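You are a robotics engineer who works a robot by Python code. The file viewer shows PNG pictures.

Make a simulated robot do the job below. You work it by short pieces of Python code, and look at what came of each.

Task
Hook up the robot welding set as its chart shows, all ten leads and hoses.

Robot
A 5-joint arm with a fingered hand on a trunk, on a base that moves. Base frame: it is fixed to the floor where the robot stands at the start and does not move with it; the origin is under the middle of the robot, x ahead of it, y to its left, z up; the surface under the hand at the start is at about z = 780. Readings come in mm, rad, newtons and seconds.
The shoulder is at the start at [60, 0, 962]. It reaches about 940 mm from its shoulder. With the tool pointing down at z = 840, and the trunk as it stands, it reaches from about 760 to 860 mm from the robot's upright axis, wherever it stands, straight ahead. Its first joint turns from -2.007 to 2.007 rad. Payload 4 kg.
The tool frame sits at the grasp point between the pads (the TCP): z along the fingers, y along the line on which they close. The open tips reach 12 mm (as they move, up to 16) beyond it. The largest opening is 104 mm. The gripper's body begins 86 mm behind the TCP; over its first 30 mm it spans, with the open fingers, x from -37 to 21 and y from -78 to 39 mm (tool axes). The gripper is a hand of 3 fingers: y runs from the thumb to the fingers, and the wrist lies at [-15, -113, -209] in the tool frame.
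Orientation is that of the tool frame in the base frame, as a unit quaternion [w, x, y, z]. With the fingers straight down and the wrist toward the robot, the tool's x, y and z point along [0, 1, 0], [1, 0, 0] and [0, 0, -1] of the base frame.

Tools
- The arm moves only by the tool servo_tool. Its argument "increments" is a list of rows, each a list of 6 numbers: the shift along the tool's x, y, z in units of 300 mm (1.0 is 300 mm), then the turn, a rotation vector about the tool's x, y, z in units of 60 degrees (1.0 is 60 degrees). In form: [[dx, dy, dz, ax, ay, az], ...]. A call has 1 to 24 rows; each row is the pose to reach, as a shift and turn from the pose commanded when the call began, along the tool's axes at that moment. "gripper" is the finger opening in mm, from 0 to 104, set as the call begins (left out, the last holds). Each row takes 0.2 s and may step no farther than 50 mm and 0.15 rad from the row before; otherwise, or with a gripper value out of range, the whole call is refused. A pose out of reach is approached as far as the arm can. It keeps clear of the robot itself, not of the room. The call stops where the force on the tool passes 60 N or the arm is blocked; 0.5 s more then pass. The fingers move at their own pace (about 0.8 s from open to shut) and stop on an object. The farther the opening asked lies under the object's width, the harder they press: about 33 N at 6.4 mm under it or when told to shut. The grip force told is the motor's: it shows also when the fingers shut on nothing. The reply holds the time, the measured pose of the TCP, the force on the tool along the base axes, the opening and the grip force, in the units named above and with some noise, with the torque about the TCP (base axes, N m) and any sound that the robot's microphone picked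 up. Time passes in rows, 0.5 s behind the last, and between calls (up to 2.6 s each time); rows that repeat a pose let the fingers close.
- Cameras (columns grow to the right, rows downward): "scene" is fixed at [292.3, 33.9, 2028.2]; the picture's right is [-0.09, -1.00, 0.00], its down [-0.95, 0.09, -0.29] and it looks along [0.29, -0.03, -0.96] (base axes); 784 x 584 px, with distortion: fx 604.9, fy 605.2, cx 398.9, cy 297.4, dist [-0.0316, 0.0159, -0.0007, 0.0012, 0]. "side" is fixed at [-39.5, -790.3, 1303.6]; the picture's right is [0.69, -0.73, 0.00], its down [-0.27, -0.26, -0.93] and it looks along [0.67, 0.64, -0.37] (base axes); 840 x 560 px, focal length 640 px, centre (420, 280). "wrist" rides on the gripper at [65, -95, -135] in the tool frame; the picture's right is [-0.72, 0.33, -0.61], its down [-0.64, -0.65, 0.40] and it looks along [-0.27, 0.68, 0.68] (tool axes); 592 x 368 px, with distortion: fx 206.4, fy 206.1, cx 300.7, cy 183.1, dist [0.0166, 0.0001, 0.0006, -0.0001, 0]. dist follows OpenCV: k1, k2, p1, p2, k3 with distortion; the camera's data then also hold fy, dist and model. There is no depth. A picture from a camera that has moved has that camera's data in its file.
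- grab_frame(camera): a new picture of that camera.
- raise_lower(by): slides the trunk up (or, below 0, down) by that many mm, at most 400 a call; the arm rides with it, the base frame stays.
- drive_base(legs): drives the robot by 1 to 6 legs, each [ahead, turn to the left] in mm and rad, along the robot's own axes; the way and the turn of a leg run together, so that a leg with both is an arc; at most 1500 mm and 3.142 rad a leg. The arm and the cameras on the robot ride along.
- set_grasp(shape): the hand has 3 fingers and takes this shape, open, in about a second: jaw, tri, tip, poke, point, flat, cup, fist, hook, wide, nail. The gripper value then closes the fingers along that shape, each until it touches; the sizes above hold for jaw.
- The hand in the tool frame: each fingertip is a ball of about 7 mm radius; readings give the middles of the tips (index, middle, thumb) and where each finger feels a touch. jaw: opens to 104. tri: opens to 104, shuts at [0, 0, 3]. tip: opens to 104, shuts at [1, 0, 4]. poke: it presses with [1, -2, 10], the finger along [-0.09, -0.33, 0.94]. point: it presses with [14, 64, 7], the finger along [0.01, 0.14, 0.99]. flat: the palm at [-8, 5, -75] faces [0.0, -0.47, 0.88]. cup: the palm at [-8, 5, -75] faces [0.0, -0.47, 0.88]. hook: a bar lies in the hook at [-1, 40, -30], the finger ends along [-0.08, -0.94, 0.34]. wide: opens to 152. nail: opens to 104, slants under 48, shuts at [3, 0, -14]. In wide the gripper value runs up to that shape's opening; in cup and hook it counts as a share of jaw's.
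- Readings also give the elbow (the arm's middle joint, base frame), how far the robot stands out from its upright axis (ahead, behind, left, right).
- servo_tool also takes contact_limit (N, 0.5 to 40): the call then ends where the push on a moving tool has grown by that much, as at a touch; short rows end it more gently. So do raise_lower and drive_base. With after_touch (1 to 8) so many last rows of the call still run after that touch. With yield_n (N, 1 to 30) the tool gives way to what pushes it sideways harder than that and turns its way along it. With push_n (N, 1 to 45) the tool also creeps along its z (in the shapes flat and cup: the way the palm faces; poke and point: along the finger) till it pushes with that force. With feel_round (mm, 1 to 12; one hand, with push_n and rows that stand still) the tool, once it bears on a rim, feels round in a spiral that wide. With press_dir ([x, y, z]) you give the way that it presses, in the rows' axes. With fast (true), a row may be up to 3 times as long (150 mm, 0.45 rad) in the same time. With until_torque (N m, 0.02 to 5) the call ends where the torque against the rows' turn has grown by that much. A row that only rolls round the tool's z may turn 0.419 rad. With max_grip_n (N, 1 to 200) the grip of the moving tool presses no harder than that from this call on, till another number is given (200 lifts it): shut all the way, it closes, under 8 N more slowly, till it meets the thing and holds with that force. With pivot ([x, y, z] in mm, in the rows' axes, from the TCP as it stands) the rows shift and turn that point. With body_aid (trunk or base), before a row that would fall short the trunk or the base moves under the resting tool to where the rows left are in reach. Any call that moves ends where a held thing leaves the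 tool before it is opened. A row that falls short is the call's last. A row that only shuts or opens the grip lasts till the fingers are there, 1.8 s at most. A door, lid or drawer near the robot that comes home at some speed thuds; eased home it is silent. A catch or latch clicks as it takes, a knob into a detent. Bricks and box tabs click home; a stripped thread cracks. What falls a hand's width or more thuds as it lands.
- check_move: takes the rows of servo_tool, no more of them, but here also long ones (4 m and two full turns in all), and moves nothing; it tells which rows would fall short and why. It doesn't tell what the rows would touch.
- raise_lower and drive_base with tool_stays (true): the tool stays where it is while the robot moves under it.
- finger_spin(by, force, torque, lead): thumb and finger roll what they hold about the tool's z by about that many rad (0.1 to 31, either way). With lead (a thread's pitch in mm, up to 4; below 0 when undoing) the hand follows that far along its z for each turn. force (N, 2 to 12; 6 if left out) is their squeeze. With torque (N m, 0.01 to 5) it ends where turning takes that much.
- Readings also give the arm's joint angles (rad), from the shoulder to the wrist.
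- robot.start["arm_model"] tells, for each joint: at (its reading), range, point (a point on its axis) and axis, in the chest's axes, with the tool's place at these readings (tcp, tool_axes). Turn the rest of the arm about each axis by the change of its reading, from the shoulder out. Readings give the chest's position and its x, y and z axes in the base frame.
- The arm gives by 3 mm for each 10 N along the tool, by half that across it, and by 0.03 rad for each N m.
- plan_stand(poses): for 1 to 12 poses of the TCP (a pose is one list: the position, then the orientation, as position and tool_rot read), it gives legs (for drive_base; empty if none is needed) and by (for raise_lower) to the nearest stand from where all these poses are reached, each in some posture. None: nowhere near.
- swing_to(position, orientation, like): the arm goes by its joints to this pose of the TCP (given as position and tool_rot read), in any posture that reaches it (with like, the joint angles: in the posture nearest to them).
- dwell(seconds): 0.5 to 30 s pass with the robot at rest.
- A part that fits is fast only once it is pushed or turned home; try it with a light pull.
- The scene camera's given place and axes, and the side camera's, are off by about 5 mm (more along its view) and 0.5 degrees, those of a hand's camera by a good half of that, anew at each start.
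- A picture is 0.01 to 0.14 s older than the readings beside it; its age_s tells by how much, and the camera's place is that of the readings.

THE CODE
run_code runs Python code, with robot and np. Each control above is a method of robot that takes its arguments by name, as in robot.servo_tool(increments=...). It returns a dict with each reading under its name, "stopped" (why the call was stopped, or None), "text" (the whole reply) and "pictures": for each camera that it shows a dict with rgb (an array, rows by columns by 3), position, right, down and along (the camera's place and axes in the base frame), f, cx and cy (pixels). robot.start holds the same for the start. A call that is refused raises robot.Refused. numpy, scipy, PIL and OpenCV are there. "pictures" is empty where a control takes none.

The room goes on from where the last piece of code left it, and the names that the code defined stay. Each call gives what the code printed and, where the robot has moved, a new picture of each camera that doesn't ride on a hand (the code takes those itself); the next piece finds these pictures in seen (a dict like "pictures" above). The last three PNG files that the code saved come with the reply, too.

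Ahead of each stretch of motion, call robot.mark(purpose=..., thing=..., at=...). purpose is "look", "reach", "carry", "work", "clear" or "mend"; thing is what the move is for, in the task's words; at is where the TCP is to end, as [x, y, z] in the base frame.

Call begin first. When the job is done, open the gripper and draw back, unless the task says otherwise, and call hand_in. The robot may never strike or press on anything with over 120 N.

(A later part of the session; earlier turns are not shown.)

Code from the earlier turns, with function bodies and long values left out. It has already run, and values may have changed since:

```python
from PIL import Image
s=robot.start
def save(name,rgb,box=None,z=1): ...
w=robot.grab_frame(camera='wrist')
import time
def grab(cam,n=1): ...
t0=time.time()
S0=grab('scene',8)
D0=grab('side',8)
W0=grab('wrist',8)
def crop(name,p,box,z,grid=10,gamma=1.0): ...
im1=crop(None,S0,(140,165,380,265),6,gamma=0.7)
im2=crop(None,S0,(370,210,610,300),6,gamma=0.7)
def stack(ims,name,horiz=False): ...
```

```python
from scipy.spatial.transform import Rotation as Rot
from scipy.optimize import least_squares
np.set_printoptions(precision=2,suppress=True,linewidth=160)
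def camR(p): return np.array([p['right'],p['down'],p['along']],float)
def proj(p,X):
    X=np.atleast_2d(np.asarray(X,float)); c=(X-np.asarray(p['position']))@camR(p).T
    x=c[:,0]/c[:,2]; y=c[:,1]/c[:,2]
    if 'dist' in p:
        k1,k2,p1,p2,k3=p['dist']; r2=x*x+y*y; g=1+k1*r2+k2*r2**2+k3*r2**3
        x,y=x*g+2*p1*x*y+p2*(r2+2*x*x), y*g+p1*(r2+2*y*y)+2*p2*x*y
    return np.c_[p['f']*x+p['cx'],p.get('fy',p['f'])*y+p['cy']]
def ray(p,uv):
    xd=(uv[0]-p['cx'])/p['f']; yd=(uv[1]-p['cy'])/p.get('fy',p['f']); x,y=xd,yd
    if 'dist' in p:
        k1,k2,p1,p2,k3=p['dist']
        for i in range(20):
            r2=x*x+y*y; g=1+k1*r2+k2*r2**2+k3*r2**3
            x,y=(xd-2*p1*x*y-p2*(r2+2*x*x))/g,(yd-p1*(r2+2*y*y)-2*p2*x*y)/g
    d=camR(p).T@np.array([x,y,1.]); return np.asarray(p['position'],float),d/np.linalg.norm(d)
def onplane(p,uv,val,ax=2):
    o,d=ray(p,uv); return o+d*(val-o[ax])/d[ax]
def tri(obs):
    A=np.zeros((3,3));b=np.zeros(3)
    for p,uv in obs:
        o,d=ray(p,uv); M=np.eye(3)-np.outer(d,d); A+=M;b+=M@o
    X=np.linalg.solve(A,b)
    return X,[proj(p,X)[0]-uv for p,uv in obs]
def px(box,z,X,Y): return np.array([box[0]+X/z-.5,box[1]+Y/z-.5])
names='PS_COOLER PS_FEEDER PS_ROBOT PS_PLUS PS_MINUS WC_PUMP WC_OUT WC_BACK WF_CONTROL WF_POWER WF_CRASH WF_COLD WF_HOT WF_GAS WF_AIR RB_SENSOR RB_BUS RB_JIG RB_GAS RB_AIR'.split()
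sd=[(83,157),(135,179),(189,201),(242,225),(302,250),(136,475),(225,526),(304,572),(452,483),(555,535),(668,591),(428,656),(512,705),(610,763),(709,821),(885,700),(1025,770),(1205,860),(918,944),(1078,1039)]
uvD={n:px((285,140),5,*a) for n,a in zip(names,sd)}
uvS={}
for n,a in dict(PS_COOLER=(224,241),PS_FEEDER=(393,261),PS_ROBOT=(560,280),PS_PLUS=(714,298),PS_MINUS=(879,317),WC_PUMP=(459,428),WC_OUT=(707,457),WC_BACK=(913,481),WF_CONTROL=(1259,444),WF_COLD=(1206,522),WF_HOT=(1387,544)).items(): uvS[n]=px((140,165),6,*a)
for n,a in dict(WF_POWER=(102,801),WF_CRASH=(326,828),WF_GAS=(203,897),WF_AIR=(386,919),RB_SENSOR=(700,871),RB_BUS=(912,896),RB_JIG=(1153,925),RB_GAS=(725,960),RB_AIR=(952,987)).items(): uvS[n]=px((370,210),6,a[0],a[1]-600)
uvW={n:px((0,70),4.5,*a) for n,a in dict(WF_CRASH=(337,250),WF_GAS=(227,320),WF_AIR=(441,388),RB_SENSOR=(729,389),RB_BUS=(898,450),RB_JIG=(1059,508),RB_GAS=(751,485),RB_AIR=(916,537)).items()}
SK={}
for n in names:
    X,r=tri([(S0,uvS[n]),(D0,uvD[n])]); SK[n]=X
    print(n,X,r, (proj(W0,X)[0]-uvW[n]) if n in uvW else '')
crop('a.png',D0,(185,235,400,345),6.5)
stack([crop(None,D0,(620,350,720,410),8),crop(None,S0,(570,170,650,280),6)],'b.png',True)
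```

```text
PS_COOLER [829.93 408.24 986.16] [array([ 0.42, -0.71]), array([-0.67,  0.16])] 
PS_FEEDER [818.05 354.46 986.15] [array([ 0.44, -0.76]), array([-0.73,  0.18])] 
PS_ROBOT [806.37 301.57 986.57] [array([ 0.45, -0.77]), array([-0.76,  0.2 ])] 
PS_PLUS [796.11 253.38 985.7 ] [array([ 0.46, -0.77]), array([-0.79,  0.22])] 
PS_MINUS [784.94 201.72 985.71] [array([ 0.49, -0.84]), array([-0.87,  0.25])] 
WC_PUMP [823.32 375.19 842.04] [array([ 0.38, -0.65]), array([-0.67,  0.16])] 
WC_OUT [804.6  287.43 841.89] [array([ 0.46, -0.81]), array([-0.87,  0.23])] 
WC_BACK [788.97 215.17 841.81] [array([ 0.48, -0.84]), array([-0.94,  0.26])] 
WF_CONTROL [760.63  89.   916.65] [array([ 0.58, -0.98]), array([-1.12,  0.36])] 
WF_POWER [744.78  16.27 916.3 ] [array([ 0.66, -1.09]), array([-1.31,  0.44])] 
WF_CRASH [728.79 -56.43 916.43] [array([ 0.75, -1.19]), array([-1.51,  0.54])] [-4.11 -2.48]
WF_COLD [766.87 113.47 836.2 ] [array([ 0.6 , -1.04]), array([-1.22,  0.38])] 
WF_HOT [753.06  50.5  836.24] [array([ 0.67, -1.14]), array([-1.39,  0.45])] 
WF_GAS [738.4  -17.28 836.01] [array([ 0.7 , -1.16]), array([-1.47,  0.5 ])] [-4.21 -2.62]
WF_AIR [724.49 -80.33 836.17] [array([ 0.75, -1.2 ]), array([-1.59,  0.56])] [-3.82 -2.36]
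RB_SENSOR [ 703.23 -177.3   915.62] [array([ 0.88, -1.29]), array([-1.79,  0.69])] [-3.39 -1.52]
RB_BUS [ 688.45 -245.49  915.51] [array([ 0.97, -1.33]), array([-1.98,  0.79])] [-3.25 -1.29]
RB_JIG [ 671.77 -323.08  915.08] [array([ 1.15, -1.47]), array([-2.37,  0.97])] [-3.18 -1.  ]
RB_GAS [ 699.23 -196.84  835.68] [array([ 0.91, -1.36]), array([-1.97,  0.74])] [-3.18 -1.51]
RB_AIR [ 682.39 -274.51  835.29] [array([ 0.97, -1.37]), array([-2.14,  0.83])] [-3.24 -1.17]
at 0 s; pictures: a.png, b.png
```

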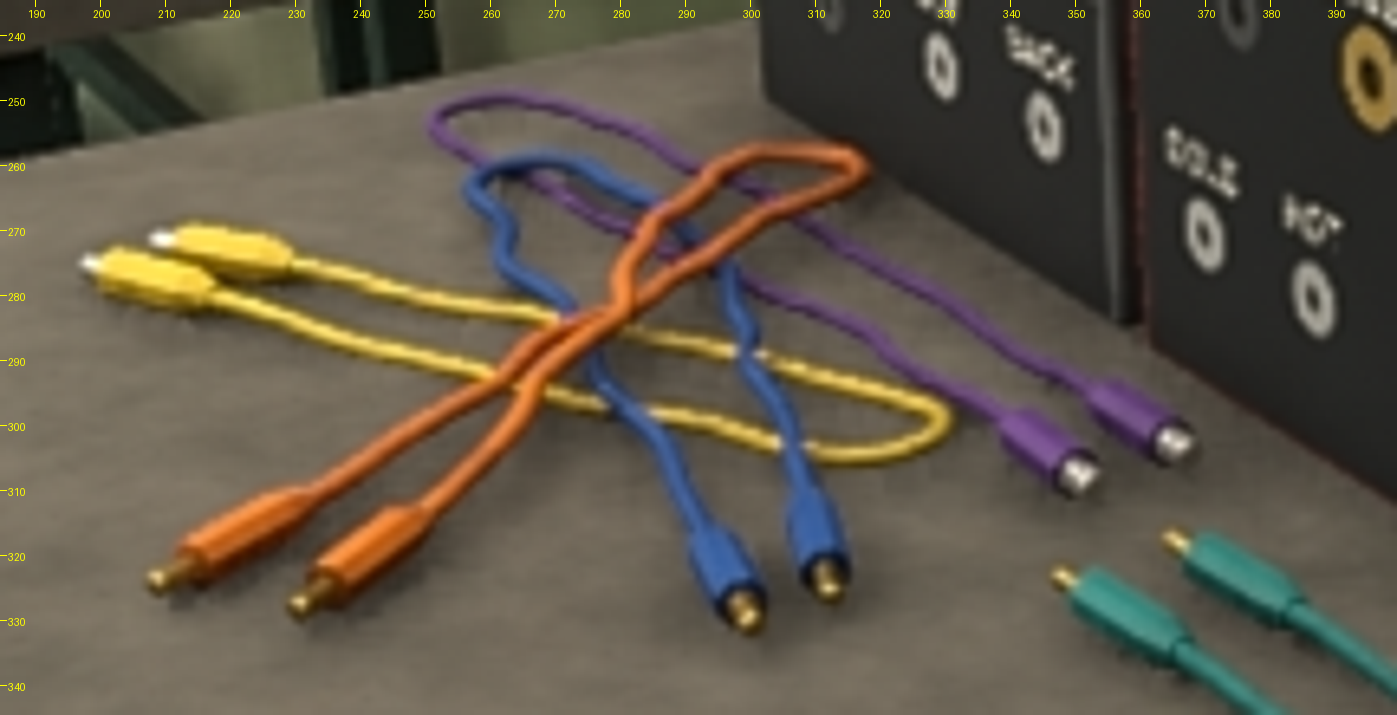

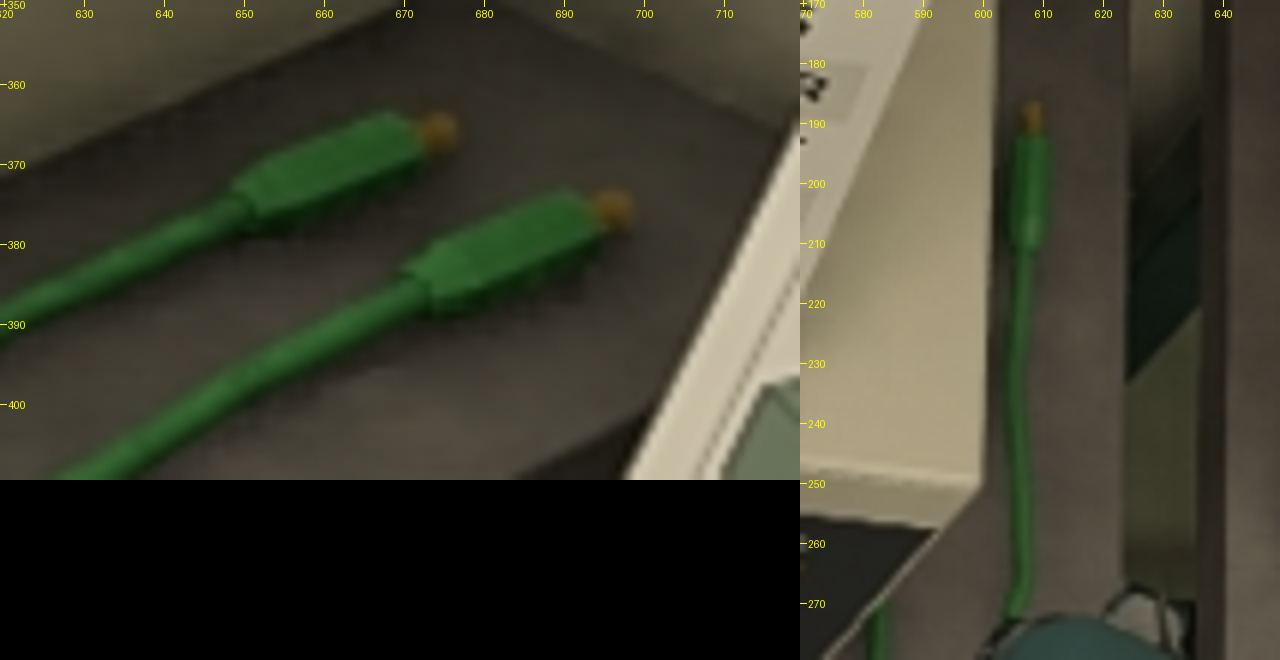

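```python
B=lambda X,Y:px((140,230),5,X,Y); C=lambda X,Y:px((370,260),5,X,Y); A_=lambda X,Y:px((240,330),6,X,Y); E_=lambda X,Y:px((185,235),6.5,X,Y); Wc=lambda X,Y:px((0,70),4.5,X,Y)
pl=dict(purple1=[B(1116,241),B(1091,239),B(985,228)],purple2=[B(1114,317),B(1088,314),B(983,299)],
blue1=[B(1131,535),B(1099,521),B(1002,475)],blue2=[B(1135,598),B(1102,588),B(998,552)],
yellow1=[B(218,588),B(242,579),B(350,531)],yellow2=[B(225,654),B(251,646),B(360,607)],
orange1=[B(802,868),B(790,834),B(757,730)],orange2=[B(904,812),B(888,780),B(840,680)],
teal1=[C(65,178),C(102,179),C(208,185)],teal2=[C(60,263),C(98,265),C(205,271)],
white1=[C(82,597),C(109,599),C(220,610)],white2=[C(76,688),C(103,690),C(215,701)],
black1=[C(412,840),C(445,812),C(528,740)],black2=[C(643,980),C(655,935),C(692,825)],
grey1=[C(703,1008),C(713,982),C(757,872)],grey2=[C(810,1032),C(822,1005),C(865,905)])
tipsD=dict(purple1=E_(1178,443),purple2=E_(1080,476),blue1=E_(830,588),blue2=E_(749,620),yellow1=E_(155,238),yellow2=E_(85,263),orange1=E_(156,580),orange2=E_(300,605),teal1=E_(1170,538),teal2=E_(1058,575),black1=A_(170,447),black2=A_(158,700),grey1=A_(170,785),grey2=A_(230,913))
for n,u in tipsD.items(): print(n,tri([(S0,pl[n][0]),(D0,u)]))
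for n,u in pl.items():
    P=[onplane(S0,a,788) for a in u]; d=P[0]-P[2]
    print(n,P[0],P[1],P[2],'pin %.1f body %.1f az %.1f'%(np.linalg.norm(P[0]-P[1]),np.linalg.norm(P[1]-P[2]),np.degrees(np.arctan2(d[1],d[0]))))
G=lambda X,Y:px((620,350),8,X,Y)
for n,u in dict(red1=[A_(1075,1033),A_(1045,968),A_(962,795)],red2=[A_(932,1092),A_(903,1025),A_(822,858)],green1=[G(448,128),G(410,140),G(240,205)],green2=[G(622,203),G(585,218),G(412,288)]).items():
    P=[onplane(D0,a,788) for a in u]; d=P[0]-P[2]
    print(n,P[0],P[1],P[2],'pin %.1f body %.1f az %.1f'%(np.linalg.norm(P[0]-P[1]),np.linalg.norm(P[1]-P[2]),np.degrees(np.arctan2(d[1],d[0]))))
print('table',[onplane(S0,a,780) for a in [(101,435),(619,502),(624,165),(160,240)]])
print('next table',[onplane(S0,a,780) for a in [(634,485),(641,166),(95,362),(143,98)]])
for n,(a,b) in dict(chartTR=((620.5,102),(590,28)),chartBR=((565,230),(535.5,246)),chartBL=((340,205),(382,187)),RBtopR=((599.5,250.5),(555,268)),RBbotR=((567,286),(544,402)),RBtopL=((471,236),(448.5,225)),WFtopR=((462,233),(442,221)),WFtopL=((311,216),(357,187)),PStopR=((290,181),(350,121)),PStopL=((132,165),(292,106)),RBbackR=((603,161),(689,228))).items():
    print(n,tri([(S0,np.array(a,float)),(D0,np.array(b,float))]))
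```

```text
purple1 (array([717.97,  73.  , 794.09]), [array([ 0.33, -0.58]), array([-0.73,  0.21])])
purple2 (array([683.32,  76.76, 793.73]), [array([ 0.17, -0.28]), array([-0.38,  0.09])])
blue1 (array([589.09,  76.29, 790.24]), [array([ 0.36, -0.71]), array([-0.91,  0.24])])
blue2 (array([561.85,  76.82, 790.  ]), [array([ 0.29, -0.58]), array([-0.76,  0.19])])
yellow1 (array([599.54, 460.09, 790.93]), [array([ 0.21, -0.36]), array([-0.4 ,  0.05])])
yellow2 (array([571.44, 456.83, 790.65]), [array([ 0.26, -0.5 ]), array([-0.55,  0.07])])
orange1 (array([462.63, 220.47, 789.42]), [array([ 0.34, -0.79]), array([-0.97,  0.18])])
orange2 (array([482.1 , 177.65, 788.97]), [array([ 0.4 , -0.93]), array([-1.16,  0.23])])
teal1 (array([677.45,  33.22, 789.05]), [array([ 0.54, -0.97]), array([-1.24,  0.37])])
teal2 (array([639.9 ,  38.58, 788.73]), [array([ 0.48, -0.91]), array([-1.17,  0.34])])
black1 (array([386.09, -82.2 , 787.79]), [array([ 0.21, -0.54]), array([-0.82,  0.2 ])])
black2 (array([ 324.05, -167.56,  790.34]), [array([ 0.37, -1.05]), array([-1.71,  0.47])])
grey1 (array([ 311.23, -190.39,  787.18]), [array([ 0.37, -1.07]), array([-1.79,  0.5 ])])
grey2 (array([ 297.8 , -231.65,  785.22]), [array([ 0.3 , -0.89]), array([-1.55,  0.45])])
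purple1 [718.8   73.97 788.  ] [720.69  84.69 788.  ] [729.86 130.15 788.  ] pin 10.9 body 46.4 az -101.1
purple2 [684.52  77.33 788.  ] [686.87  88.37 788.  ] [697.69 132.95 788.  ] pin 11.3 body 45.9 az -103.3
blue1 [588.14  77.2  788.  ] [595.38  90.18 788.  ] [618.98 129.64 788.  ] pin 14.9 body 46.0 az -120.5
blue2 [561.08  77.55 788.  ] [566.57  90.99 788.  ] [585.85 133.4  788.  ] pin 14.5 body 46.6 az -113.9
yellow1 [599.5  461.43 788.  ] [602.49 451.34 788.  ] [619.22 405.77 788.  ] pin 10.5 body 48.6 az 109.5
yellow2 [571.01 458.18 788.  ] [573.45 447.31 788.  ] [586.07 401.6  788.  ] pin 11.1 body 47.4 az 104.9
orange1 [461.27 221.38 788.  ] [475.53 225.66 788.  ] [519.58 237.42 788.  ] pin 14.9 body 45.6 az -164.6
orange2 [480.4  178.63 788.  ] [494.11 184.48 788.  ] [537.42 202.18 788.  ] pin 14.9 body 46.8 az -157.6
teal1 [675.68  34.52 788.  ] [673.81  18.75 788.  ] [667.03 -26.28 788.  ] pin 15.9 body 45.5 az 81.9
teal2 [638.18  39.75 788.  ] [635.85  23.72 788.  ] [629.12 -21.35 788.  ] pin 16.2 body 45.6 az 81.6
white1 [495.11  42.44 788.  ] [493.28  31.44 788.  ] [484.65 -13.66 788.  ] pin 11.2 body 45.9 az 79.4
white2 [458.09  48.04 788.  ] [456.29  37.12 788.  ] [447.73  -8.   788.  ] pin 11.1 body 45.9 az 79.5
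black1 [385.04 -81.64 788.  ] [394.88 -96.19 788.  ] [ 420.49 -133.21  788.  ] pin 17.6 body 45.0 az 124.5
black2 [ 322.14 -166.93  788.  ] [ 339.04 -174.08  788.  ] [ 380.62 -194.89  788.  ] pin 18.3 body 46.5 az 154.4
grey1 [ 309.22 -189.21  788.  ] [ 318.8  -194.59  788.  ] [ 359.76 -218.32  788.  ] pin 11.0 body 47.3 az 150.1
grey2 [ 296.14 -230.18  788.  ] [ 305.98 -236.5   788.  ] [ 342.88 -259.6   788.  ] pin 11.7 body 43.5 az 147.8
red1 [ 389.44 -383.02  788.  ] [ 398.78 -366.01  788.  ] [ 425.4  -316.14  788.  ] pin 19.4 body 56.5 az -118.3
red2 [ 359.21 -374.4   788.  ] [ 368.19 -357.27  788.  ] [ 391.27 -309.59  788.  ] pin 19.3 body 53.0 az -116.3
green1 [ 904.71 -467.14  788.  ] [ 894.69 -463.61  788.  ] [ 846.76 -450.09  788.  ] pin 10.6 body 49.8 az -16.4
green2 [ 899.14 -504.43  788.  ] [ 888.4  -501.42  788.  ] [ 839.73 -487.77  788.  ] pin 11.1 body 50.6 az -15.7
table [array([432.84, 630.36, 780.  ]), array([ 211.88, -393.22,  780.  ]), array([ 942.17, -548.98,  780.  ]), array([851.1 , 519.29, 780.  ])]
next table [array([ 240.71, -429.05,  780.  ]), array([ 936.17, -587.98,  780.  ]), array([585.7 , 650.47, 780.  ]), array([1227.06,  571.29,  780.  ])]
chartTR (array([ 775.61, -326.84, 1294.38]), [array([ 1.64, -1.53]), array([-1.99,  1.38])])
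chartBR (array([ 705.42, -311.45, 1003.89]), [array([ 0.98, -1.18]), array([-1.82,  0.81])])
chartBL (array([ 790.68,   97.37, 1007.22]), [array([ 0.57, -0.92]), array([-1.  ,  0.34])])
RBtopR (array([ 662.95, -370.63,  997.03]), [array([ 1.29, -1.48]), array([-2.48,  1.11])])
RBbotR (array([ 664.99, -368.31,  785.31]), [array([ 1.42, -1.88]), array([-3.27,  1.26])])
RBtopL (array([ 712.4 , -139.23,  997.37]), [array([ 1.06, -1.54]), array([-1.99,  0.79])])
WFtopR (array([ 717.62, -122.15,  999.99]), [array([ 0.64, -0.94]), array([-1.22,  0.47])])
WFtopL (array([ 776.  ,  153.07, 1000.72]), [array([ 0.42, -0.69]), array([-0.74,  0.22])])
PStopR (array([ 781.97,  170.99, 1126.64]), [array([0.02, 0.02]), array([-0.01, -0.03])])
PStopL (array([ 837.07,  434.45, 1128.22]), [array([ 0.37, -0.59]), array([-0.51,  0.11])])
RBbackR (array([ 860.43, -437.99, 1007.41]), [array([ 14.69, -12.8 ]), array([-23.27,  10.83])])
at 0 s; pictures: none, as the robot has not moved
```

```python
lib=r'''
import numpy as np, cv2
from scipy.spatial.transform import Rotation as Rot
from scipy.optimize import least_squares
from scipy.ndimage import gaussian_filter
def rays(p,uv):
    uv=np.asarray(uv,float)
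    xd=(uv[...,0]-p['cx'])/p['f']; yd=(uv[...,1]-p['cy'])/p.get('fy',p['f']); x,y=xd,yd
    if 'dist' in p:
        k1,k2,p1,p2,k3=p['dist']
        for i in range(12):
            r2=x*x+y*y; g=1+k1*r2+k2*r2**2+k3*r2**3
            x,y=(xd-2*p1*x*y-p2*(r2+2*x*x))/g,(yd-p1*(r2+2*y*y)-2*p2*x*y)/g
    d=np.stack([x,y,np.ones_like(x)],-1)@camR(p)
    return d/np.linalg.norm(d,axis=-1,keepdims=True)
def ringfit(p,X,n,Ro,Ri,free=False,ss=4):
    """fit ring centre in the plane through X with normal n; returns pixel, rms, contrast, params"""
    n=np.asarray(n,float); v=np.cross([0,0,1.],n); v/=np.linalg.norm(v); w=np.cross(n,v)
    an=np.linspace(0,6.283,24); c=proj(p,X+(Ro+4)*(np.outer(np.cos(an),v)+np.outer(np.sin(an),w)))
    x0,y0=np.floor(c.min(0)).astype(int)-2; x1,y1=np.ceil(c.max(0)).astype(int)+3
    H,W=p['rgb'].shape[:2]
    if x0<0 or y0<0 or x1>W or y1>H: return None
    gx=(np.arange((x1-x0)*ss)+.5)/ss-.5+x0; gy=(np.arange((y1-y0)*ss)+.5)/ss-.5+y0
    d=rays(p,np.stack(np.meshgrid(gx,gy),-1)); o=np.asarray(p['position'],float)
    P=o+d*(((X-o)@n)/(d@n))[...,None]-X; a=P@v; b=P@w
    img=p['rgb'][y0:y1,x0:x1].astype(float).mean(2)
    dn=lambda m:m.reshape(y1-y0,ss,x1-x0,ss).mean((1,3))
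    A0,B0=dn(a),dn(b)
    pxmm=np.linalg.norm(X-o)/p['f']
    def model(q,m):
        ro,ri=(q[3],q[4]) if free else (Ro,Ri)
        r=np.hypot(a-q[0],b-q[1]); e=pxmm/ss*1.5
        f1=dn(gaussian_filter(np.clip((ro-r)/e+.5,0,1),abs(q[2])*ss)); f2=dn(gaussian_filter(np.clip((ri-r)/e+.5,0,1),abs(q[2])*ss))
        M=np.c_[np.ones(m.sum()),f1[m],f2[m]]; co=np.linalg.lstsq(M,img[m],rcond=None)[0]
        return M@co-img[m],co
    q=np.array([0,0,.6]+([Ro,Ri] if free else []),float)
    for it in range(2):
        m=(np.hypot(A0-q[0],B0-q[1])<Ro+2.5+pxmm)&(B0-q[1]<Ro+2)
        if m.sum()<12: return None
        q=least_squares(lambda q:model(q,m)[0],q,diff_step=None,x_scale=1,method='trf',loss='soft_l1',f_scale=6,jac=lambda q:np.array([(model(q+1e-2*e,m)[0]-model(q-1e-2*e,m)[0])/2e-2 for e in np.eye(len(q))]).T,max_nfev=25).x
    r,co=model(q,m)
    return proj(p,X+q[0]*v+q[1]*w)[0],np.sqrt((r**2).mean()),co,q
'''
exec(lib)
TH=np.radians(-12.2); nU=np.array([np.cos(TH),np.sin(TH),0]); nV=np.array([-np.sin(TH),np.cos(TH),0])
kind={n:('pow' if n.split('_')[1] in('PLUS','MINUS','POWER','JIG') else 'hose' if n.split('_')[1] in('OUT','BACK','COLD','HOT','GAS','AIR') else 'sig') for n in names}
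RR=dict(pow=(14,5),hose=(9.5,3.5),sig=(10.5,4))
for cam,uv,nm in((D0,uvD,'side'),(W0,uvW,'wrist'),(S0,uvS,'scene')):
    for n in uv:
        o,d=ray(cam,uv[n]); X=o+d*((SK[n]-o)@nU)/(d@nU)
        r=ringfit(cam,X,nU,*RR[kind[n]],free=True)
        if r: print(nm,n,kind[n],r[0]-uv[n],'%.1f'%r[1],r[2],r[3])
stack([crop(None,D0,(0,240,260,560),3,20,0.7),crop(None,S0,(290,460,560,584),3,20,0.7)],'a.png',True)
```

```text
side PS_COOLER sig [-0.1  -0.06] 2.9 [ 45.45  35.91 -37.77] [ 0.4  -0.    0.22 11.64  4.71]
side PS_FEEDER sig [-0.13 -0.16] 2.4 [ 46.79  34.43 -39.41] [ 0.49  0.2   0.16 11.53  4.97]
side PS_ROBOT sig [0.02 0.07] 2.5 [ 45.89  35.33 -37.47] [-0.21 -0.17  0.23 11.45  5.08]
side PS_PLUS pow [-0.   -0.31] 6.6 [  46.76   89.67 -100.32] [-0.18  0.65  0.26 14.72  6.47]
side PS_MINUS pow [-0.14 -0.31] 7.6 [  43.3    92.86 -104.24] [ 0.46  0.5   0.32 14.92  6.44]
side WC_PUMP sig [0.12 0.06] 2.5 [ 45.38  33.68 -25.9 ] [-0.76  0.    0.15 11.5   5.24]
side WC_OUT hose [-0.12  0.05] 5.8 [ 53.35 117.35 -92.14] [ 0.52 -0.32  0.21 11.29  4.47]
side WC_BACK hose [-0.08  0.08] 7.7 [ 45.97 121.59 -96.67] [ 0.29 -0.33  0.31 11.4   4.44]
side WF_CONTROL sig [-0.    0.11] 2.3 [ 40.03  31.81 -43.71] [-0.08 -0.25  0.27 11.58  4.8 ]
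side WF_POWER pow [-0.05  0.02] 6.1 [ 35.93  83.13 -85.92] [ 0.08 -0.11  0.25 14.95  6.55]
side WF_CRASH sig [-0.04  0.12] 2.1 [ 36.6   31.45 -43.25] [ 0.03 -0.28  0.17 11.67  4.76]
side WF_COLD hose [-0.23 -0.12] 6.3 [  46.33  116.96 -103.21] [ 0.81 -0.06  0.31 11.21  4.51]
side WF_HOT hose [-0.24 -0.01] 6.6 [  46.79  109.38 -107.2 ] [ 0.79 -0.3  -0.31 11.17  4.2 ]
side WF_GAS hose [-0.18 -0.01] 8.1 [  46.09  107.93 -103.  ] [ 0.5  -0.2   0.21 11.24  4.37]
side WF_AIR hose [-0.11  0.06] 8.6 [  45.69  102.04 -102.86] [ 0.25 -0.26  0.21 11.24  4.41]
side RB_SENSOR sig [-0.12  0.04] 3.4 [ 32.95  32.   -45.72] [ 0.22 -0.17  0.21 11.56  4.49]
side RB_BUS sig [-0.17  0.02] 3.0 [ 33.77  32.02 -47.62] [ 0.3  -0.17  0.26 11.63  4.53]
side RB_JIG pow [-0.28  0.03] 5.2 [ 30.81  80.05 -91.09] [ 0.48 -0.27  0.35 14.93  6.43]
side RB_GAS hose [-0.21  0.02] 6.9 [  33.96  104.05 -106.69] [ 0.46 -0.26  0.34 11.26  4.24]
side RB_AIR hose [-0.13 -0.09] 7.7 [  35.02  106.55 -112.16] [ 0.23  0.03  0.32 11.31  4.18]
wrist WF_CRASH sig [0.15 0.27] 1.9 [ 37.69  28.68 -35.49] [-0.1  -0.65  0.53 11.77  5.04]
wrist WF_GAS hose [0.1  0.33] 5.1 [ 43.62 103.85 -96.91] [ 0.04 -1.08  0.57 11.38  4.28]
wrist WF_AIR hose [0.07 0.06] 4.7 [  38.93  105.38 -104.56] [-0.1  -0.12  0.61 11.41  4.36]
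wrist RB_SENSOR sig [0.16 0.43] 1.7 [ 36.11  29.19 -37.72] [-0.45 -1.31  0.54 11.75  5.08]
wrist RB_BUS sig [-0.01  0.28] 1.4 [ 37.51  29.1  -41.75] [-0.26 -1.1   0.49 11.82  4.72]
wrist RB_JIG pow [-0.04  0.2 ] 3.4 [ 37.33  82.29 -98.88] [-0.28 -0.94  0.57 15.17  6.32]
wrist RB_GAS hose [0.09 0.09] 5.0 [ 38.16 103.38 -88.11] [-0.23 -0.28  0.56 11.39  4.32]
wrist RB_AIR hose [-0.13 -0.  ] 5.3 [  35.67  115.76 -103.45] [ 0.25 -0.21  0.62 11.58  4.26]
scene PS_COOLER sig [0.2  0.06] 2.6 [ 35.89  28.62 -33.62] [-0.26 -0.16  0.3  11.47  5.01]
scene PS_FEEDER sig [0.   0.01] 2.0 [ 36.16  27.41 -34.24] [ 0.08 -0.02  0.19 11.53  5.06]
scene PS_ROBOT sig [0.17 0.04] 2.8 [ 35.76  29.37 -30.87] [-0.24 -0.06  0.14 11.46  5.23]
scene PS_PLUS pow [0.12 0.05] 6.2 [ 33.97  77.97 -89.07] [-0.14 -0.16  0.25 14.52  6.55]
scene PS_MINUS pow [0.02 0.12] 6.2 [ 33.82  78.52 -92.27] [ 0.11 -0.55  0.3  14.41  6.72]
scene WC_PUMP sig [0.09 0.16] 3.0 [ 35.04  28.4  -24.03] [ 0.13 -0.85  0.2  11.26  5.18]
scene WC_OUT hose [-0.11  0.16] 8.5 [ 32.81 105.07 -85.39] [ 0.55 -1.    0.22 10.91  4.42]
scene WC_BACK hose [0.05 0.19] 10.5 [  34.1   102.6  -114.56] [ 0.14 -1.05  0.35 11.02  3.67]
scene WF_CONTROL sig [0.09 0.13] 2.4 [ 33.85  27.46 -34.71] [-0.11 -0.56  0.31 11.52  4.9 ]
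scene WF_COLD hose [0.12 0.11] 7.2 [  37.23   94.66 -101.04] [-0.18 -0.55  0.15 11.07  4.06]
scene WF_HOT hose [0.14 0.01] 8.7 [ 35.11  93.79 -76.8 ] [-0.27  0.1   0.2  10.88  4.41]
scene WF_POWER pow [0.14 0.03] 4.6 [ 30.2   72.39 -80.92] [-0.26 -0.01  0.27 14.63  6.87]
scene WF_CRASH sig [ 0.07 -0.05] 1.8 [ 30.83  27.71 -31.81] [-0.12  0.37  0.23 11.73  5.22]
scene WF_GAS hose [0.11 0.07] 8.7 [  31.61   96.77 -106.4 ] [-0.21 -0.28  0.3  11.34  3.94]
scene WF_AIR hose [0.12 0.09] 4.9 [ 35.6   90.62 -92.19] [-0.26 -0.39  0.15 10.98  4.56]
scene RB_SENSOR sig [0.11 0.11] 2.9 [ 29.85  25.78 -26.76] [-0.3  -0.43  0.2  11.52  4.82]
scene RB_BUS sig [-0.01  0.2 ] 2.5 [ 31.65  25.74 -31.94] [-0.18 -0.97  0.28 11.63  5.02]
scene RB_JIG pow [0.02 0.13] 5.3 [ 30.22  72.5  -88.72] [-0.22 -0.58  0.36 14.76  6.59]
scene RB_GAS hose [-0.01 -0.06] 8.9 [ 28.32  95.31 -85.77] [ 0.07  0.42  0.29 11.25  4.64]
scene RB_AIR hose [-0.05 -0.07] 7.3 [  33.48   97.16 -108.52] [ 0.17  0.45  0.34 11.21  4.47]
at 0 s; pictures: a.png
```

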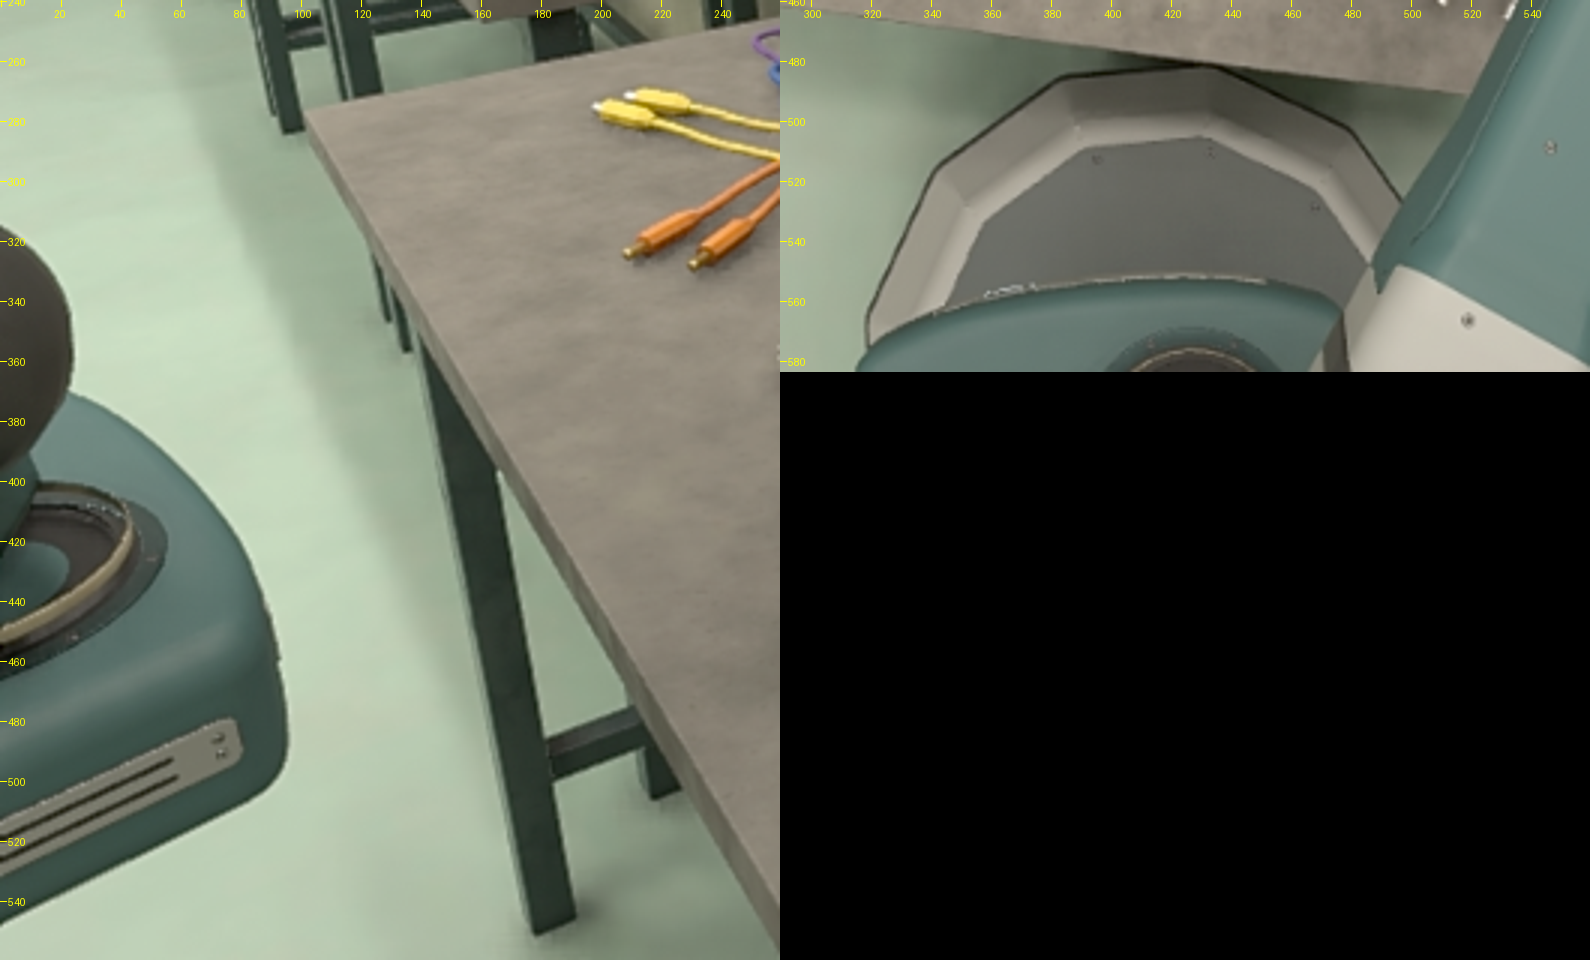

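```python
RT=np.array([nU,nV,[0,0,1.]])  # base -> table frame
T=lambda X:np.asarray(X,float)@RT.T
Bf=lambda X:np.asarray(X,float)@RT
print('leg',T(onplane(D0,(178,551),0)),T(onplane(D0,(191,545),0)))
for z in (100,200,300): print('base',z,[onplane(S0,a,z)[:2] for a in [(435,481),(383,485),(341,515),(318,565),(480,502)]])
for z in (820,860): print('shelf',z,[onplane(S0,a,z)[:2] for a in [(420,551),(470,556),(345,563),(315,582)]])
print('shelf side', [onplane(D0,a,-160,1) for a in [(95,490),(85,504),(0,547),(85,440)]])
RR=dict(pow=(15,6.5),hose=(11.25,4.3),sig=(11.6,4.8))
def sockobs(cam,guess,maxrms=None):
    out={}
    for n,u in guess.items():
        o,d=ray(cam,u); X=o+d*((SK[n]-o)@nU)/(d@nU)
        r=ringfit(cam,X,nU,*RR[kind[n]])
        if r and r[1]<0.13*r[2][1] and r[2][1]>15 and np.hypot(*r[3][:2])<5: out[n]=r[0]
    return out
oS=sockobs(S0,uvS); oD=sockobs(D0,uvD); oW=sockobs(W0,uvW)
print(len(oS),len(oD),len(oW))
kin=r'''
AM=robot.start['arm_model']
q_at=np.array(AM['at']); JP=np.array(AM['point']); JA=np.array(AM['axis']); JI=[0,1,3,5,6]
JA=np.array([a/np.linalg.norm(a) if np.linalg.norm(a)>0 else a for a in JA])
_u,_s,_v=np.linalg.svd(np.array(AM['tool_axes']).T); R_at=_u@_v; P_at=np.array(AM['tcp'])
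QLO=np.array([AM['range'][i][0] for i in JI]); QHI=np.array([AM['range'][i][1] for i in JI])
def rod(a,t):
    K=np.array([[0,-a[2],a[1]],[a[2],0,-a[0]],[-a[1],a[0],0]]); return np.eye(3)+np.sin(t)*K+(1-np.cos(t))*K@K
def Rz(t): c,s=np.cos(t),np.sin(t); return np.array([[c,-s,0],[s,c,0],[0,0,1.]])
def fk(q,st,full=False):
    """q: 5 joints; st: stand (x,y,heading,chest z) in base frame"""
    R=Rz(st[2]); t=np.array([st[0],st[1],st[3]],float); pts=[]
    for k,i in enumerate(JI):
        pts.append(R@JP[i]+t)
        Q=rod(JA[i],q[k]-q_at[i]); t=t+R@(JP[i]-Q@JP[i]); R=R@Q
    return (R@P_at+t,R@R_at,pts) if full else (R@P_at+t,R@R_at)
def q2R(q): return Rot.from_quat([q[1],q[2],q[3],q[0]]).as_matrix()
def R2q(R): q=Rot.from_matrix(R).as_quat(); return [q[3],q[0],q[1],q[2]]
def stand_of(r):
    c=r['chest position']; a=r['chest axes'][0]; h=r['robot x, y, heading'][2]
    return np.array([c[0],c[1],h,c[2]],float)
def q_of(r): return np.array([r['joint angles'][i] for i in JI],float)
'''
exec(kin)
r=robot.start
P,R,pts=fk(q_of(r),stand_of(r),True); print(P,r['position'],np.degrees(Rot.from_matrix(R.T@q2R(r['tool_rot'])).as_rotvec()),pts)
print('roll axis in tool',R_at.T@JA[6], 'wrist',R_at.T@(JP[5]-P_at))
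Rt=q2R(r['tool_rot']); print('cam in tool',Rt.T@(W0['position']-r['position']),camR(W0)@Rt)
print(robot.check_move(increments=[[0,0,0.1,0,0,0]])['text'])
print(robot.check_move(increments=[[0,0,0.1,0,0,0.3]]))
```

```text
leg [337.21 660.76   0.  ] [371.82 662.51   0.  ]
base 100 [array([281.08, -75.79]), array([283.64,  83.61]), array([208.17, 217.13]), array([ 74.05, 294.1 ]), array([ 207.71, -205.1 ])]
base 200 [array([281.66, -70.1 ]), array([284.09,  81.04]), array([212.53, 207.63]), array([ 85.37, 280.61]), array([ 212.1 , -192.71])]
base 300 [array([282.25, -64.41]), array([284.53,  78.46]), array([216.9 , 198.12]), array([ 96.69, 267.11]), array([ 216.49, -180.31])]
shelf 820 [array([163.05,   6.38]), array([145.97, -85.21]), array([154.65, 146.86]), array([126.95, 204.07])]
shelf 860 [array([167.33,   7.29]), array([150.82, -81.27]), array([159.21, 143.12]), array([132.43, 198.43])]
shelf side [array([ 121.98, -160.  ,  839.65]), array([ 109.64, -160.  ,  828.73]), array([  29.34, -160.  ,  827.12]), array([ 123.61, -160.  ,  902.88])]
20 20 8
[ 489.17 -265.92 1202.68] [489.3, -265.3, 1202.4] [ 0.03 -0.   -0.08] [array([ 60.4 ,   0.04, 862.  ]), array([ 60.4 ,   0.04, 962.  ]), array([ 103.93,  -28.9 , 1299.37]), array([ 385.91, -216.03, 1411.78]), array([ 420.99, -239.36, 1355.88])]
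roll axis in tool [0.  0.6 0.8] wrist [ -15.13 -113.5  -209.19]
cam in tool [  63.41  -96.48 -135.78] [[-0.72  0.33 -0.61]
 [-0.64 -0.65  0.41]
 [-0.27  0.68  0.68]]
every row is in reach
fingertips at the last pose, as now bent (base frame): [[540.0, -293.0, 1170.0], [532.0, -307.0, 1169.0], [440.0, -232.0, 1171.0]]
{'stopped': None, 'text': "would fall short: row 1 (row 1: the arm can't take that pose from this posture; short by 25.0 mm and 0.279 rad; no clear posture reaches the last pose from here; it does with the base 200.0 mm ahead and 0.0 to the left and the trunk moved by -150.0; with body_aid the robot looks for a place from which the rows are in reach)\nfingertips at the last pose, as now bent (base frame): [[529.0, -307.0, 1170.0], [516.0, -319.0, 1169.0], [453.0, -219.0, 1171.0]]", 'would fall short': "row 1 (row 1: the arm can't take that pose from this posture; short by 25.0 mm and 0.279 rad; no clear posture reaches the last pose from here; it does with the base 200.0 mm ahead and 0.0 to the left and the trunk moved by -150.0; with body_aid the robot looks for a place from which the rows are in reach)", 'fingertips at the last pose, as now bent (base frame)': [[529.0, -307.0, 1170.0], [516.0, -319.0, 1169.0], [453.0, -219.0, 1171.0]], 'pictures': {}}
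at 0 s; pictures: scene, side
```

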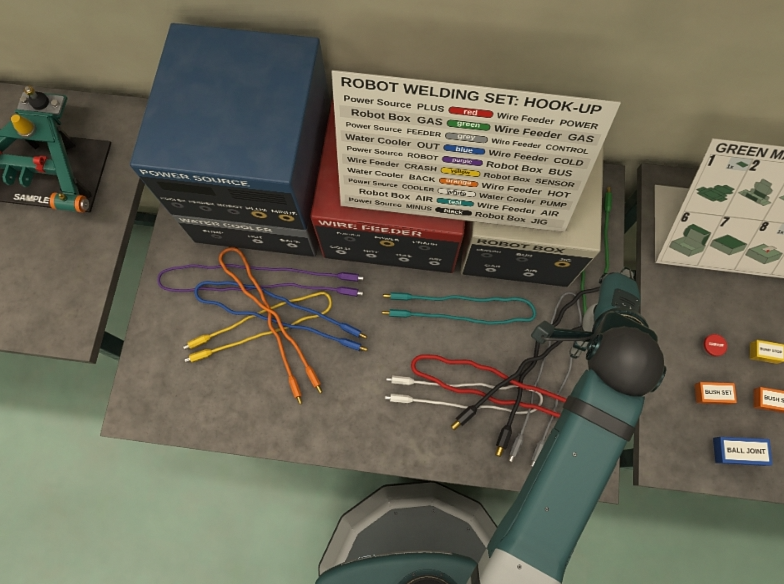

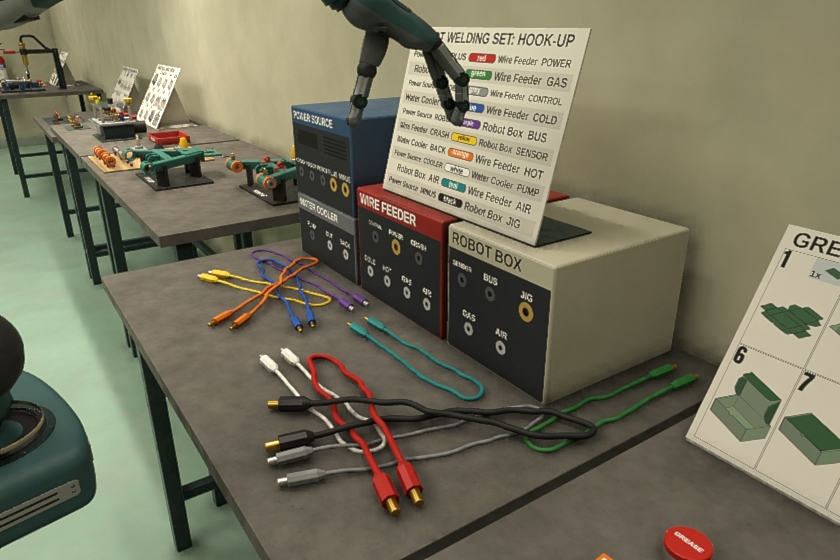

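```python
from PIL import ImageDraw
def toolgrid(p,P,R,box,z,ys=range(-100,101,20),zs=range(-140,21,20),x=0):
    im=crop(None,p,box,z,0,0.7); d=ImageDraw.Draw(im)
    for y in ys:
        for zz in zs:
            u=proj(p,P+R@np.array([x,y,zz]))[0]; X,Y=(u[0]-box[0]+.5)*z,(u[1]-box[1]+.5)*z
            d.ellipse([X-2,Y-2,X+2,Y+2],fill=(255,0,0)); d.text((X+3,Y),'%d,%d'%(y,zz),fill=(255,0,255))
    return im
P0=np.array(r['position']); R0=q2R(r['tool_rot'])
toolgrid(D0,P0,R0,(310,0,500,140),7).save('a.png')
im=crop(None,W0,(230,100,592,368),3.5,20,0.7); d=ImageDraw.Draw(im)
for t in r['fingertips']:
    u=proj(W0,P0+R0@np.array(t))[0]; X,Y=(u[0]-230+.5)*3.5,(u[1]-100+.5)*3.5; d.ellipse([X-3,Y-3,X+3,Y+3],fill=(255,0,0))
for s_,col in((1,(0,255,0)),(-1,(255,255,0))):
    a=np.array([s_*np.cos(.45),0,np.sin(.45)])
    for l in(-20,0,20,35):
        u=proj(W0,P0+R0@(a*l+[0,0,5]))[0]; X,Y=(u[0]-230+.5)*3.5,(u[1]-100+.5)*3.5; d.ellipse([X-3,Y-3,X+3,Y+3],fill=col)
im.save('b.png')
```

```text
at 0 s; pictures: a.png, b.png
```

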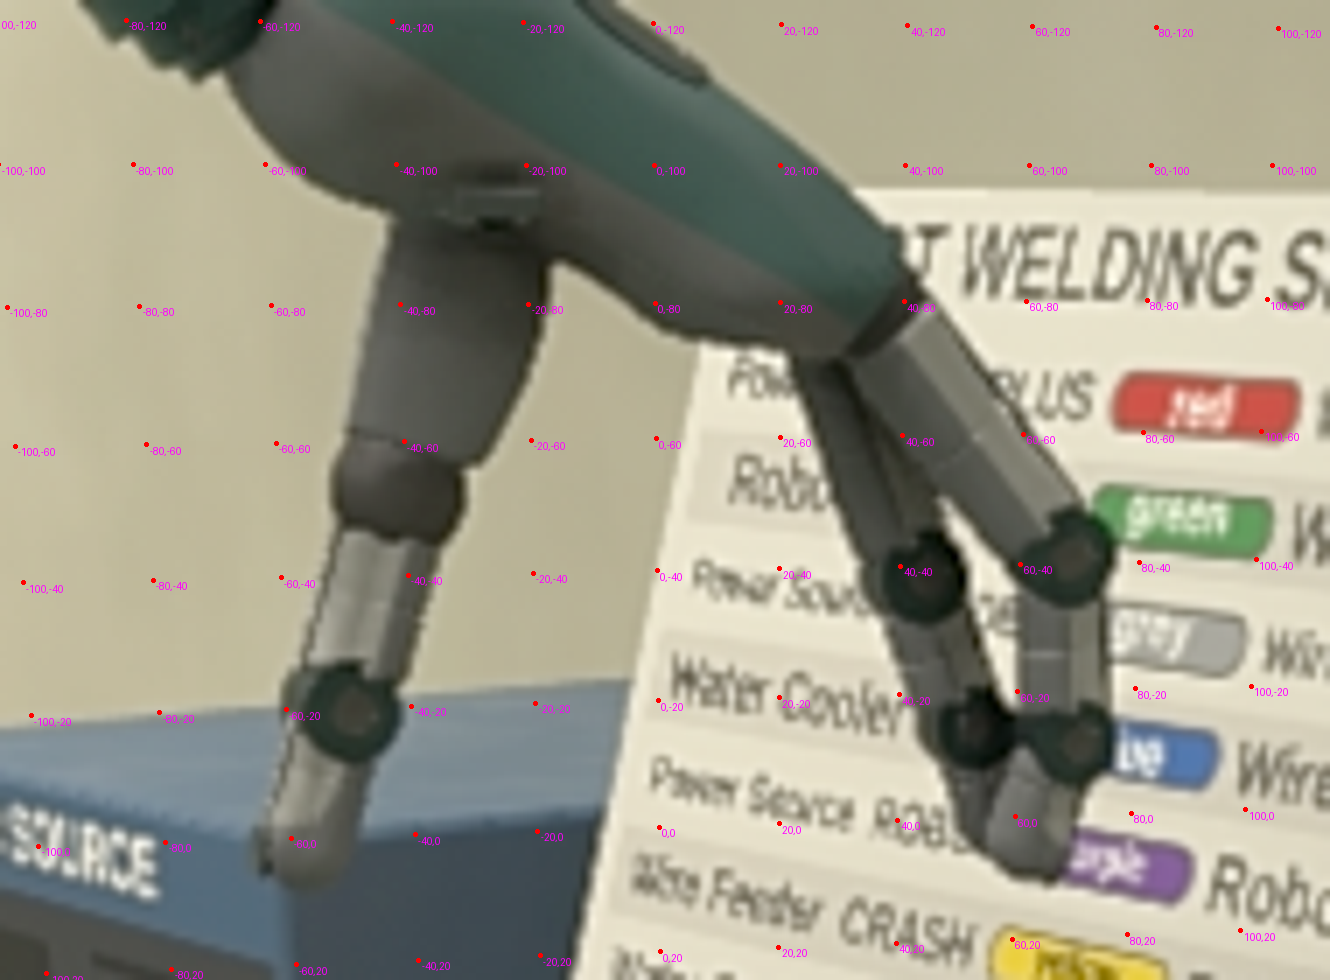

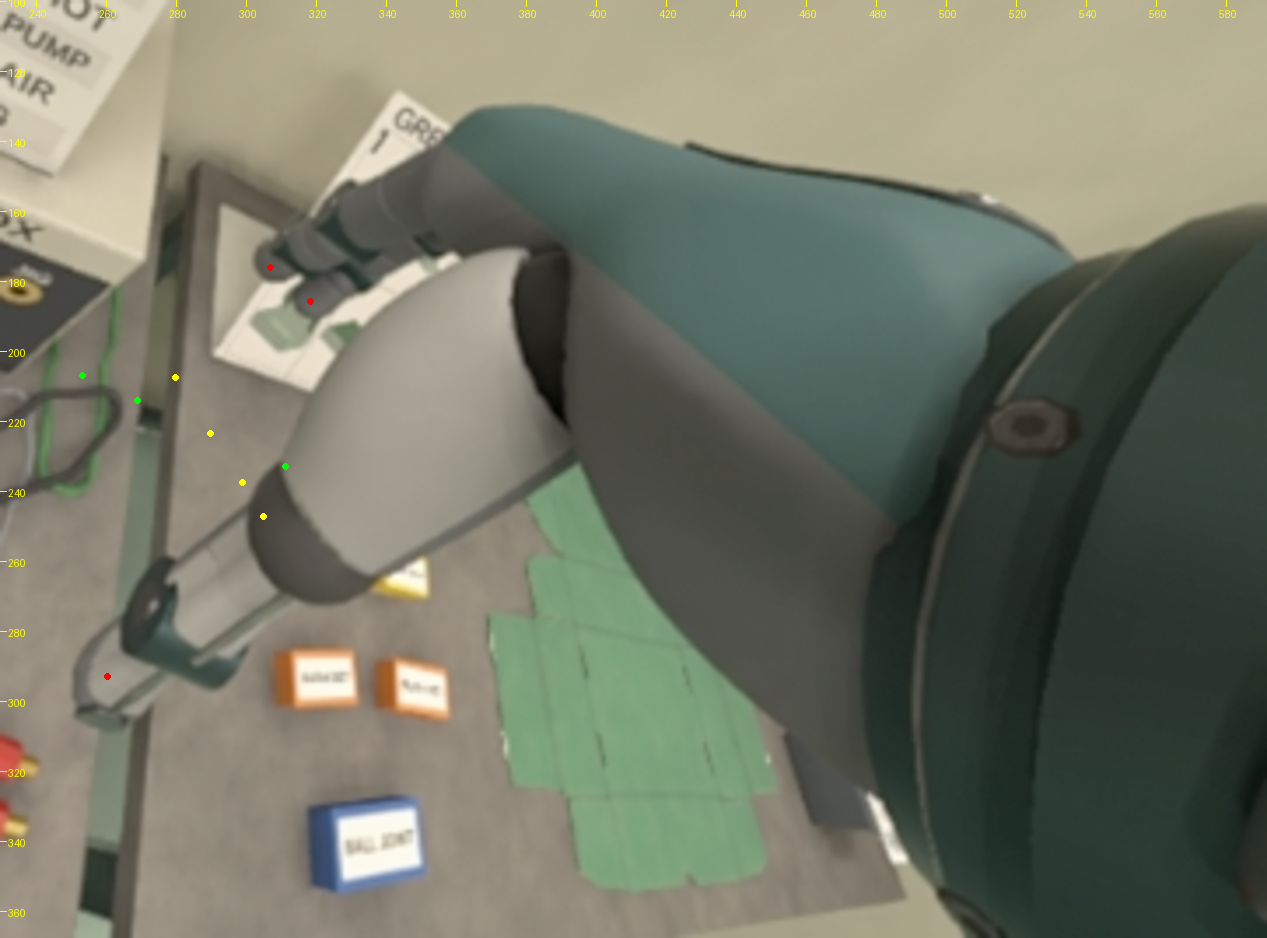

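```python
for i in range(3):
    p=robot.grab_frame(camera='wrist')['pictures']['wrist']; print(p['position'],np.round(p['right'],4).tolist(),np.round(p['along'],4).tolist())
ba=r'''
def adj(p,c):
    """camera p corrected by c: shift (camera axes, mm), turn (camera axes, rad)"""
    R=camR(p); u,s,v=np.linalg.svd(R); R=u@v
    o=dict(p); o['position']=np.asarray(p['position'],float)+R.T@c[:3]
    R2=(R.T@Rot.from_rotvec(c[3:]).as_matrix()).T
    o['right'],o['down'],o['along']=R2; return o
ROWS=[['PS_COOLER','PS_FEEDER','PS_ROBOT','PS_PLUS','PS_MINUS'],['WC_PUMP','WC_OUT','WC_BACK'],['WF_CONTROL','WF_POWER','WF_CRASH'],['WF_COLD','WF_HOT','WF_GAS','WF_AIR'],['RB_SENSOR','RB_BUS','RB_JIG'],['RB_GAS','RB_AIR']]
UNITS=['PS','WC','WF','RB']
def bundle(verbose=True):
    global CS,CD,CW,SK,PAN,BAcov
    n=len(names); m=len(WOBS)
    def unpack(x):
        sk={}
        th=x[18]; u=np.array([np.cos(th),np.sin(th),0]); v=np.array([-np.sin(th),np.cos(th),0])
        for i,k in enumerate(names):
            row=[j for j,r_ in enumerate(ROWS) if k in r_][0]
            sk[k]=u*(x[19]+x[26+n+UNITS.index(k[:2])])+v*x[26+i]+np.array([0,0,x[20+row]])
        return sk
    def res(x):
        sk=unpack(x); cs,cd=adj(S0,x[:6]),adj(D0,x[6:12]); o=[]
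        for cam,ob in((cs,oS),(cd,oD)):
            o.append((proj(cam,[sk[k] for k in ob])-np.array(list(ob.values()))).ravel()/0.08)
        for j,(p,ob) in enumerate(WOBS):
            e=x[30+n+6*j:36+n+6*j]; cw=adj(adj(p,x[12:18]),e)
            o.append((proj(cw,[sk[k] for k in ob])-np.array(list(ob.values()))).ravel()/0.15)
            o.append(e/np.array([.3,.3,.3,.001,.001,.001]))
        for cam,X,uv,sg in XOBS: o.append((proj(cs if cam=='scene' else cd,X)[0]-uv)/sg)
        for X,sg,ob in SOBS: o.append((sk[ob]-X)/sg)
        pr=np.array([4,4,8,.007,.007,.007]); o+= [x[:6]/pr,x[6:12]/pr,x[12:18]/(pr*.55),x[26+n:30+n]/0.3]
        return np.concatenate(o)
    x0=np.r_[CS,CD,CW,PAN,[np.mean([SK[k][2] for k in r_]) for r_ in ROWS],[SK[k]@np.array([-np.sin(PAN[0]),np.cos(PAN[0]),0]) for k in names],np.zeros(4),np.zeros(6*m)]
    s=least_squares(res,x0,x_scale='jac',loss='soft_l1',f_scale=2)
    x=s.x; CS,CD,CW,PAN=x[:6],x[6:12],x[12:18],x[18:20]; SK=unpack(x)
    sd=np.sqrt(np.diag(np.linalg.inv(s.jac.T@s.jac)))
    if verbose:
        print('rms',np.sqrt((s.fun**2).mean()).round(2),'n',len(s.fun))
        for nm,a in(('scene',0),('side',6),('wrist',12)): print(nm,x[a:a+3],np.degrees(x[a+3:a+6]),'sd',sd[a:a+3],np.degrees(sd[a+3:a+6]))
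        print('yaw %.2f U %.1f+-%.1f'%(np.degrees(x[18]),x[19],sd[19]),'rows',x[20:26],sd[20],'V sd',sd[26],sd[26+n-1],'dU',x[26+n:30+n])
        print({k:round(float(x[26+i]),1) for i,k in enumerate(names)})
    return s
def cal(p,cam): return adj(p,{'scene':CS,'side':CD,'wrist':CW}[cam])
'''
exec(ba)
CS=np.zeros(6);CD=np.zeros(6);CW=np.zeros(6);PAN=np.array([TH,725.]); WOBS=[(W0,oW)]; XOBS=[]; SOBS=[]
s_=bundle()
for n,u in tipsD.items(): print(n,T(tri([(cal(S0,'scene'),pl[n][0]),(cal(D0,'side'),u)])[0]))
```

```text
[ 444.4 -159.6 1338.7] [-0.1355, -0.7818, 0.6086] [0.4193, -0.6018, -0.6797]
[ 444.4 -159.6 1338.7] [-0.1355, -0.7818, 0.6086] [0.4193, -0.6018, -0.6797]
[ 444.4 -159.6 1338.7] [-0.1355, -0.7818, 0.6086] [0.4193, -0.6018, -0.6797]
rms 0.27 n 124
scene [ 0.45 -0.39 -2.06] [-0.13  0.34 -0.28] sd [2.89 2.46 5.81] [0.08 0.16 0.18]
side [ 0.9  -1.17  0.23] [-0.12 -0.2   0.13] sd [2.94 3.09 5.28] [0.06 0.16 0.11]
wrist [-0.45  0.48  0.2 ] [-0.15 -0.12  0.14] sd [1.99 1.88 2.9 ] [0.16 0.17 0.17]
yaw -12.09 U 719.9+-3.0 rows [987.98 844.77 918.87 839.84 918.77 839.71] 3.3750280935533166 V sd 6.6211730228143315 3.46413514497512 dU [-0.08  0.05 -0.03  0.06]
{'PS_COOLER': 564.4, 'PS_FEEDER': 510.1, 'PS_ROBOT': 456.1, 'PS_PLUS': 406.9, 'PS_MINUS': 354.6, 'WC_PUMP': 529.9, 'WC_OUT': 441.1, 'WC_BACK': 367.2, 'WF_CONTROL': 239.3, 'WF_POWER': 165.1, 'WF_CRASH': 91.1, 'WF_COLD': 263.6, 'WF_HOT': 199.6, 'WF_GAS': 130.4, 'WF_AIR': 66.3, 'RB_SENSOR': -32.2, 'RB_BUS': -101.5, 'RB_JIG': -180.6, 'RB_GAS': -52.2, 'RB_AIR': -131.3}
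purple1 [680.66 215.19 798.04]
purple2 [646.15 211.38 797.85]
blue1 [554.61 190.63 794.84]
blue2 [528.03 185.27 794.74]
yellow1 [483.07 565.35 795.38]
yellow2 [456.5  556.18 795.21]
orange1 [401.13 303.54 794.48]
orange2 [429.12 266.12 793.97]
teal1 [649.68 167.77 793.29]
teal2 [612.02 164.9  793.15]
black1 [390.96  -7.25 793.93]
black2 [ 348.77 -103.64  797.21]
grey1 [ 341.14 -128.63  794.3 ]
grey2 [ 336.81 -171.66  792.72]
at 0 s; pictures: none, as the robot has not moved
```

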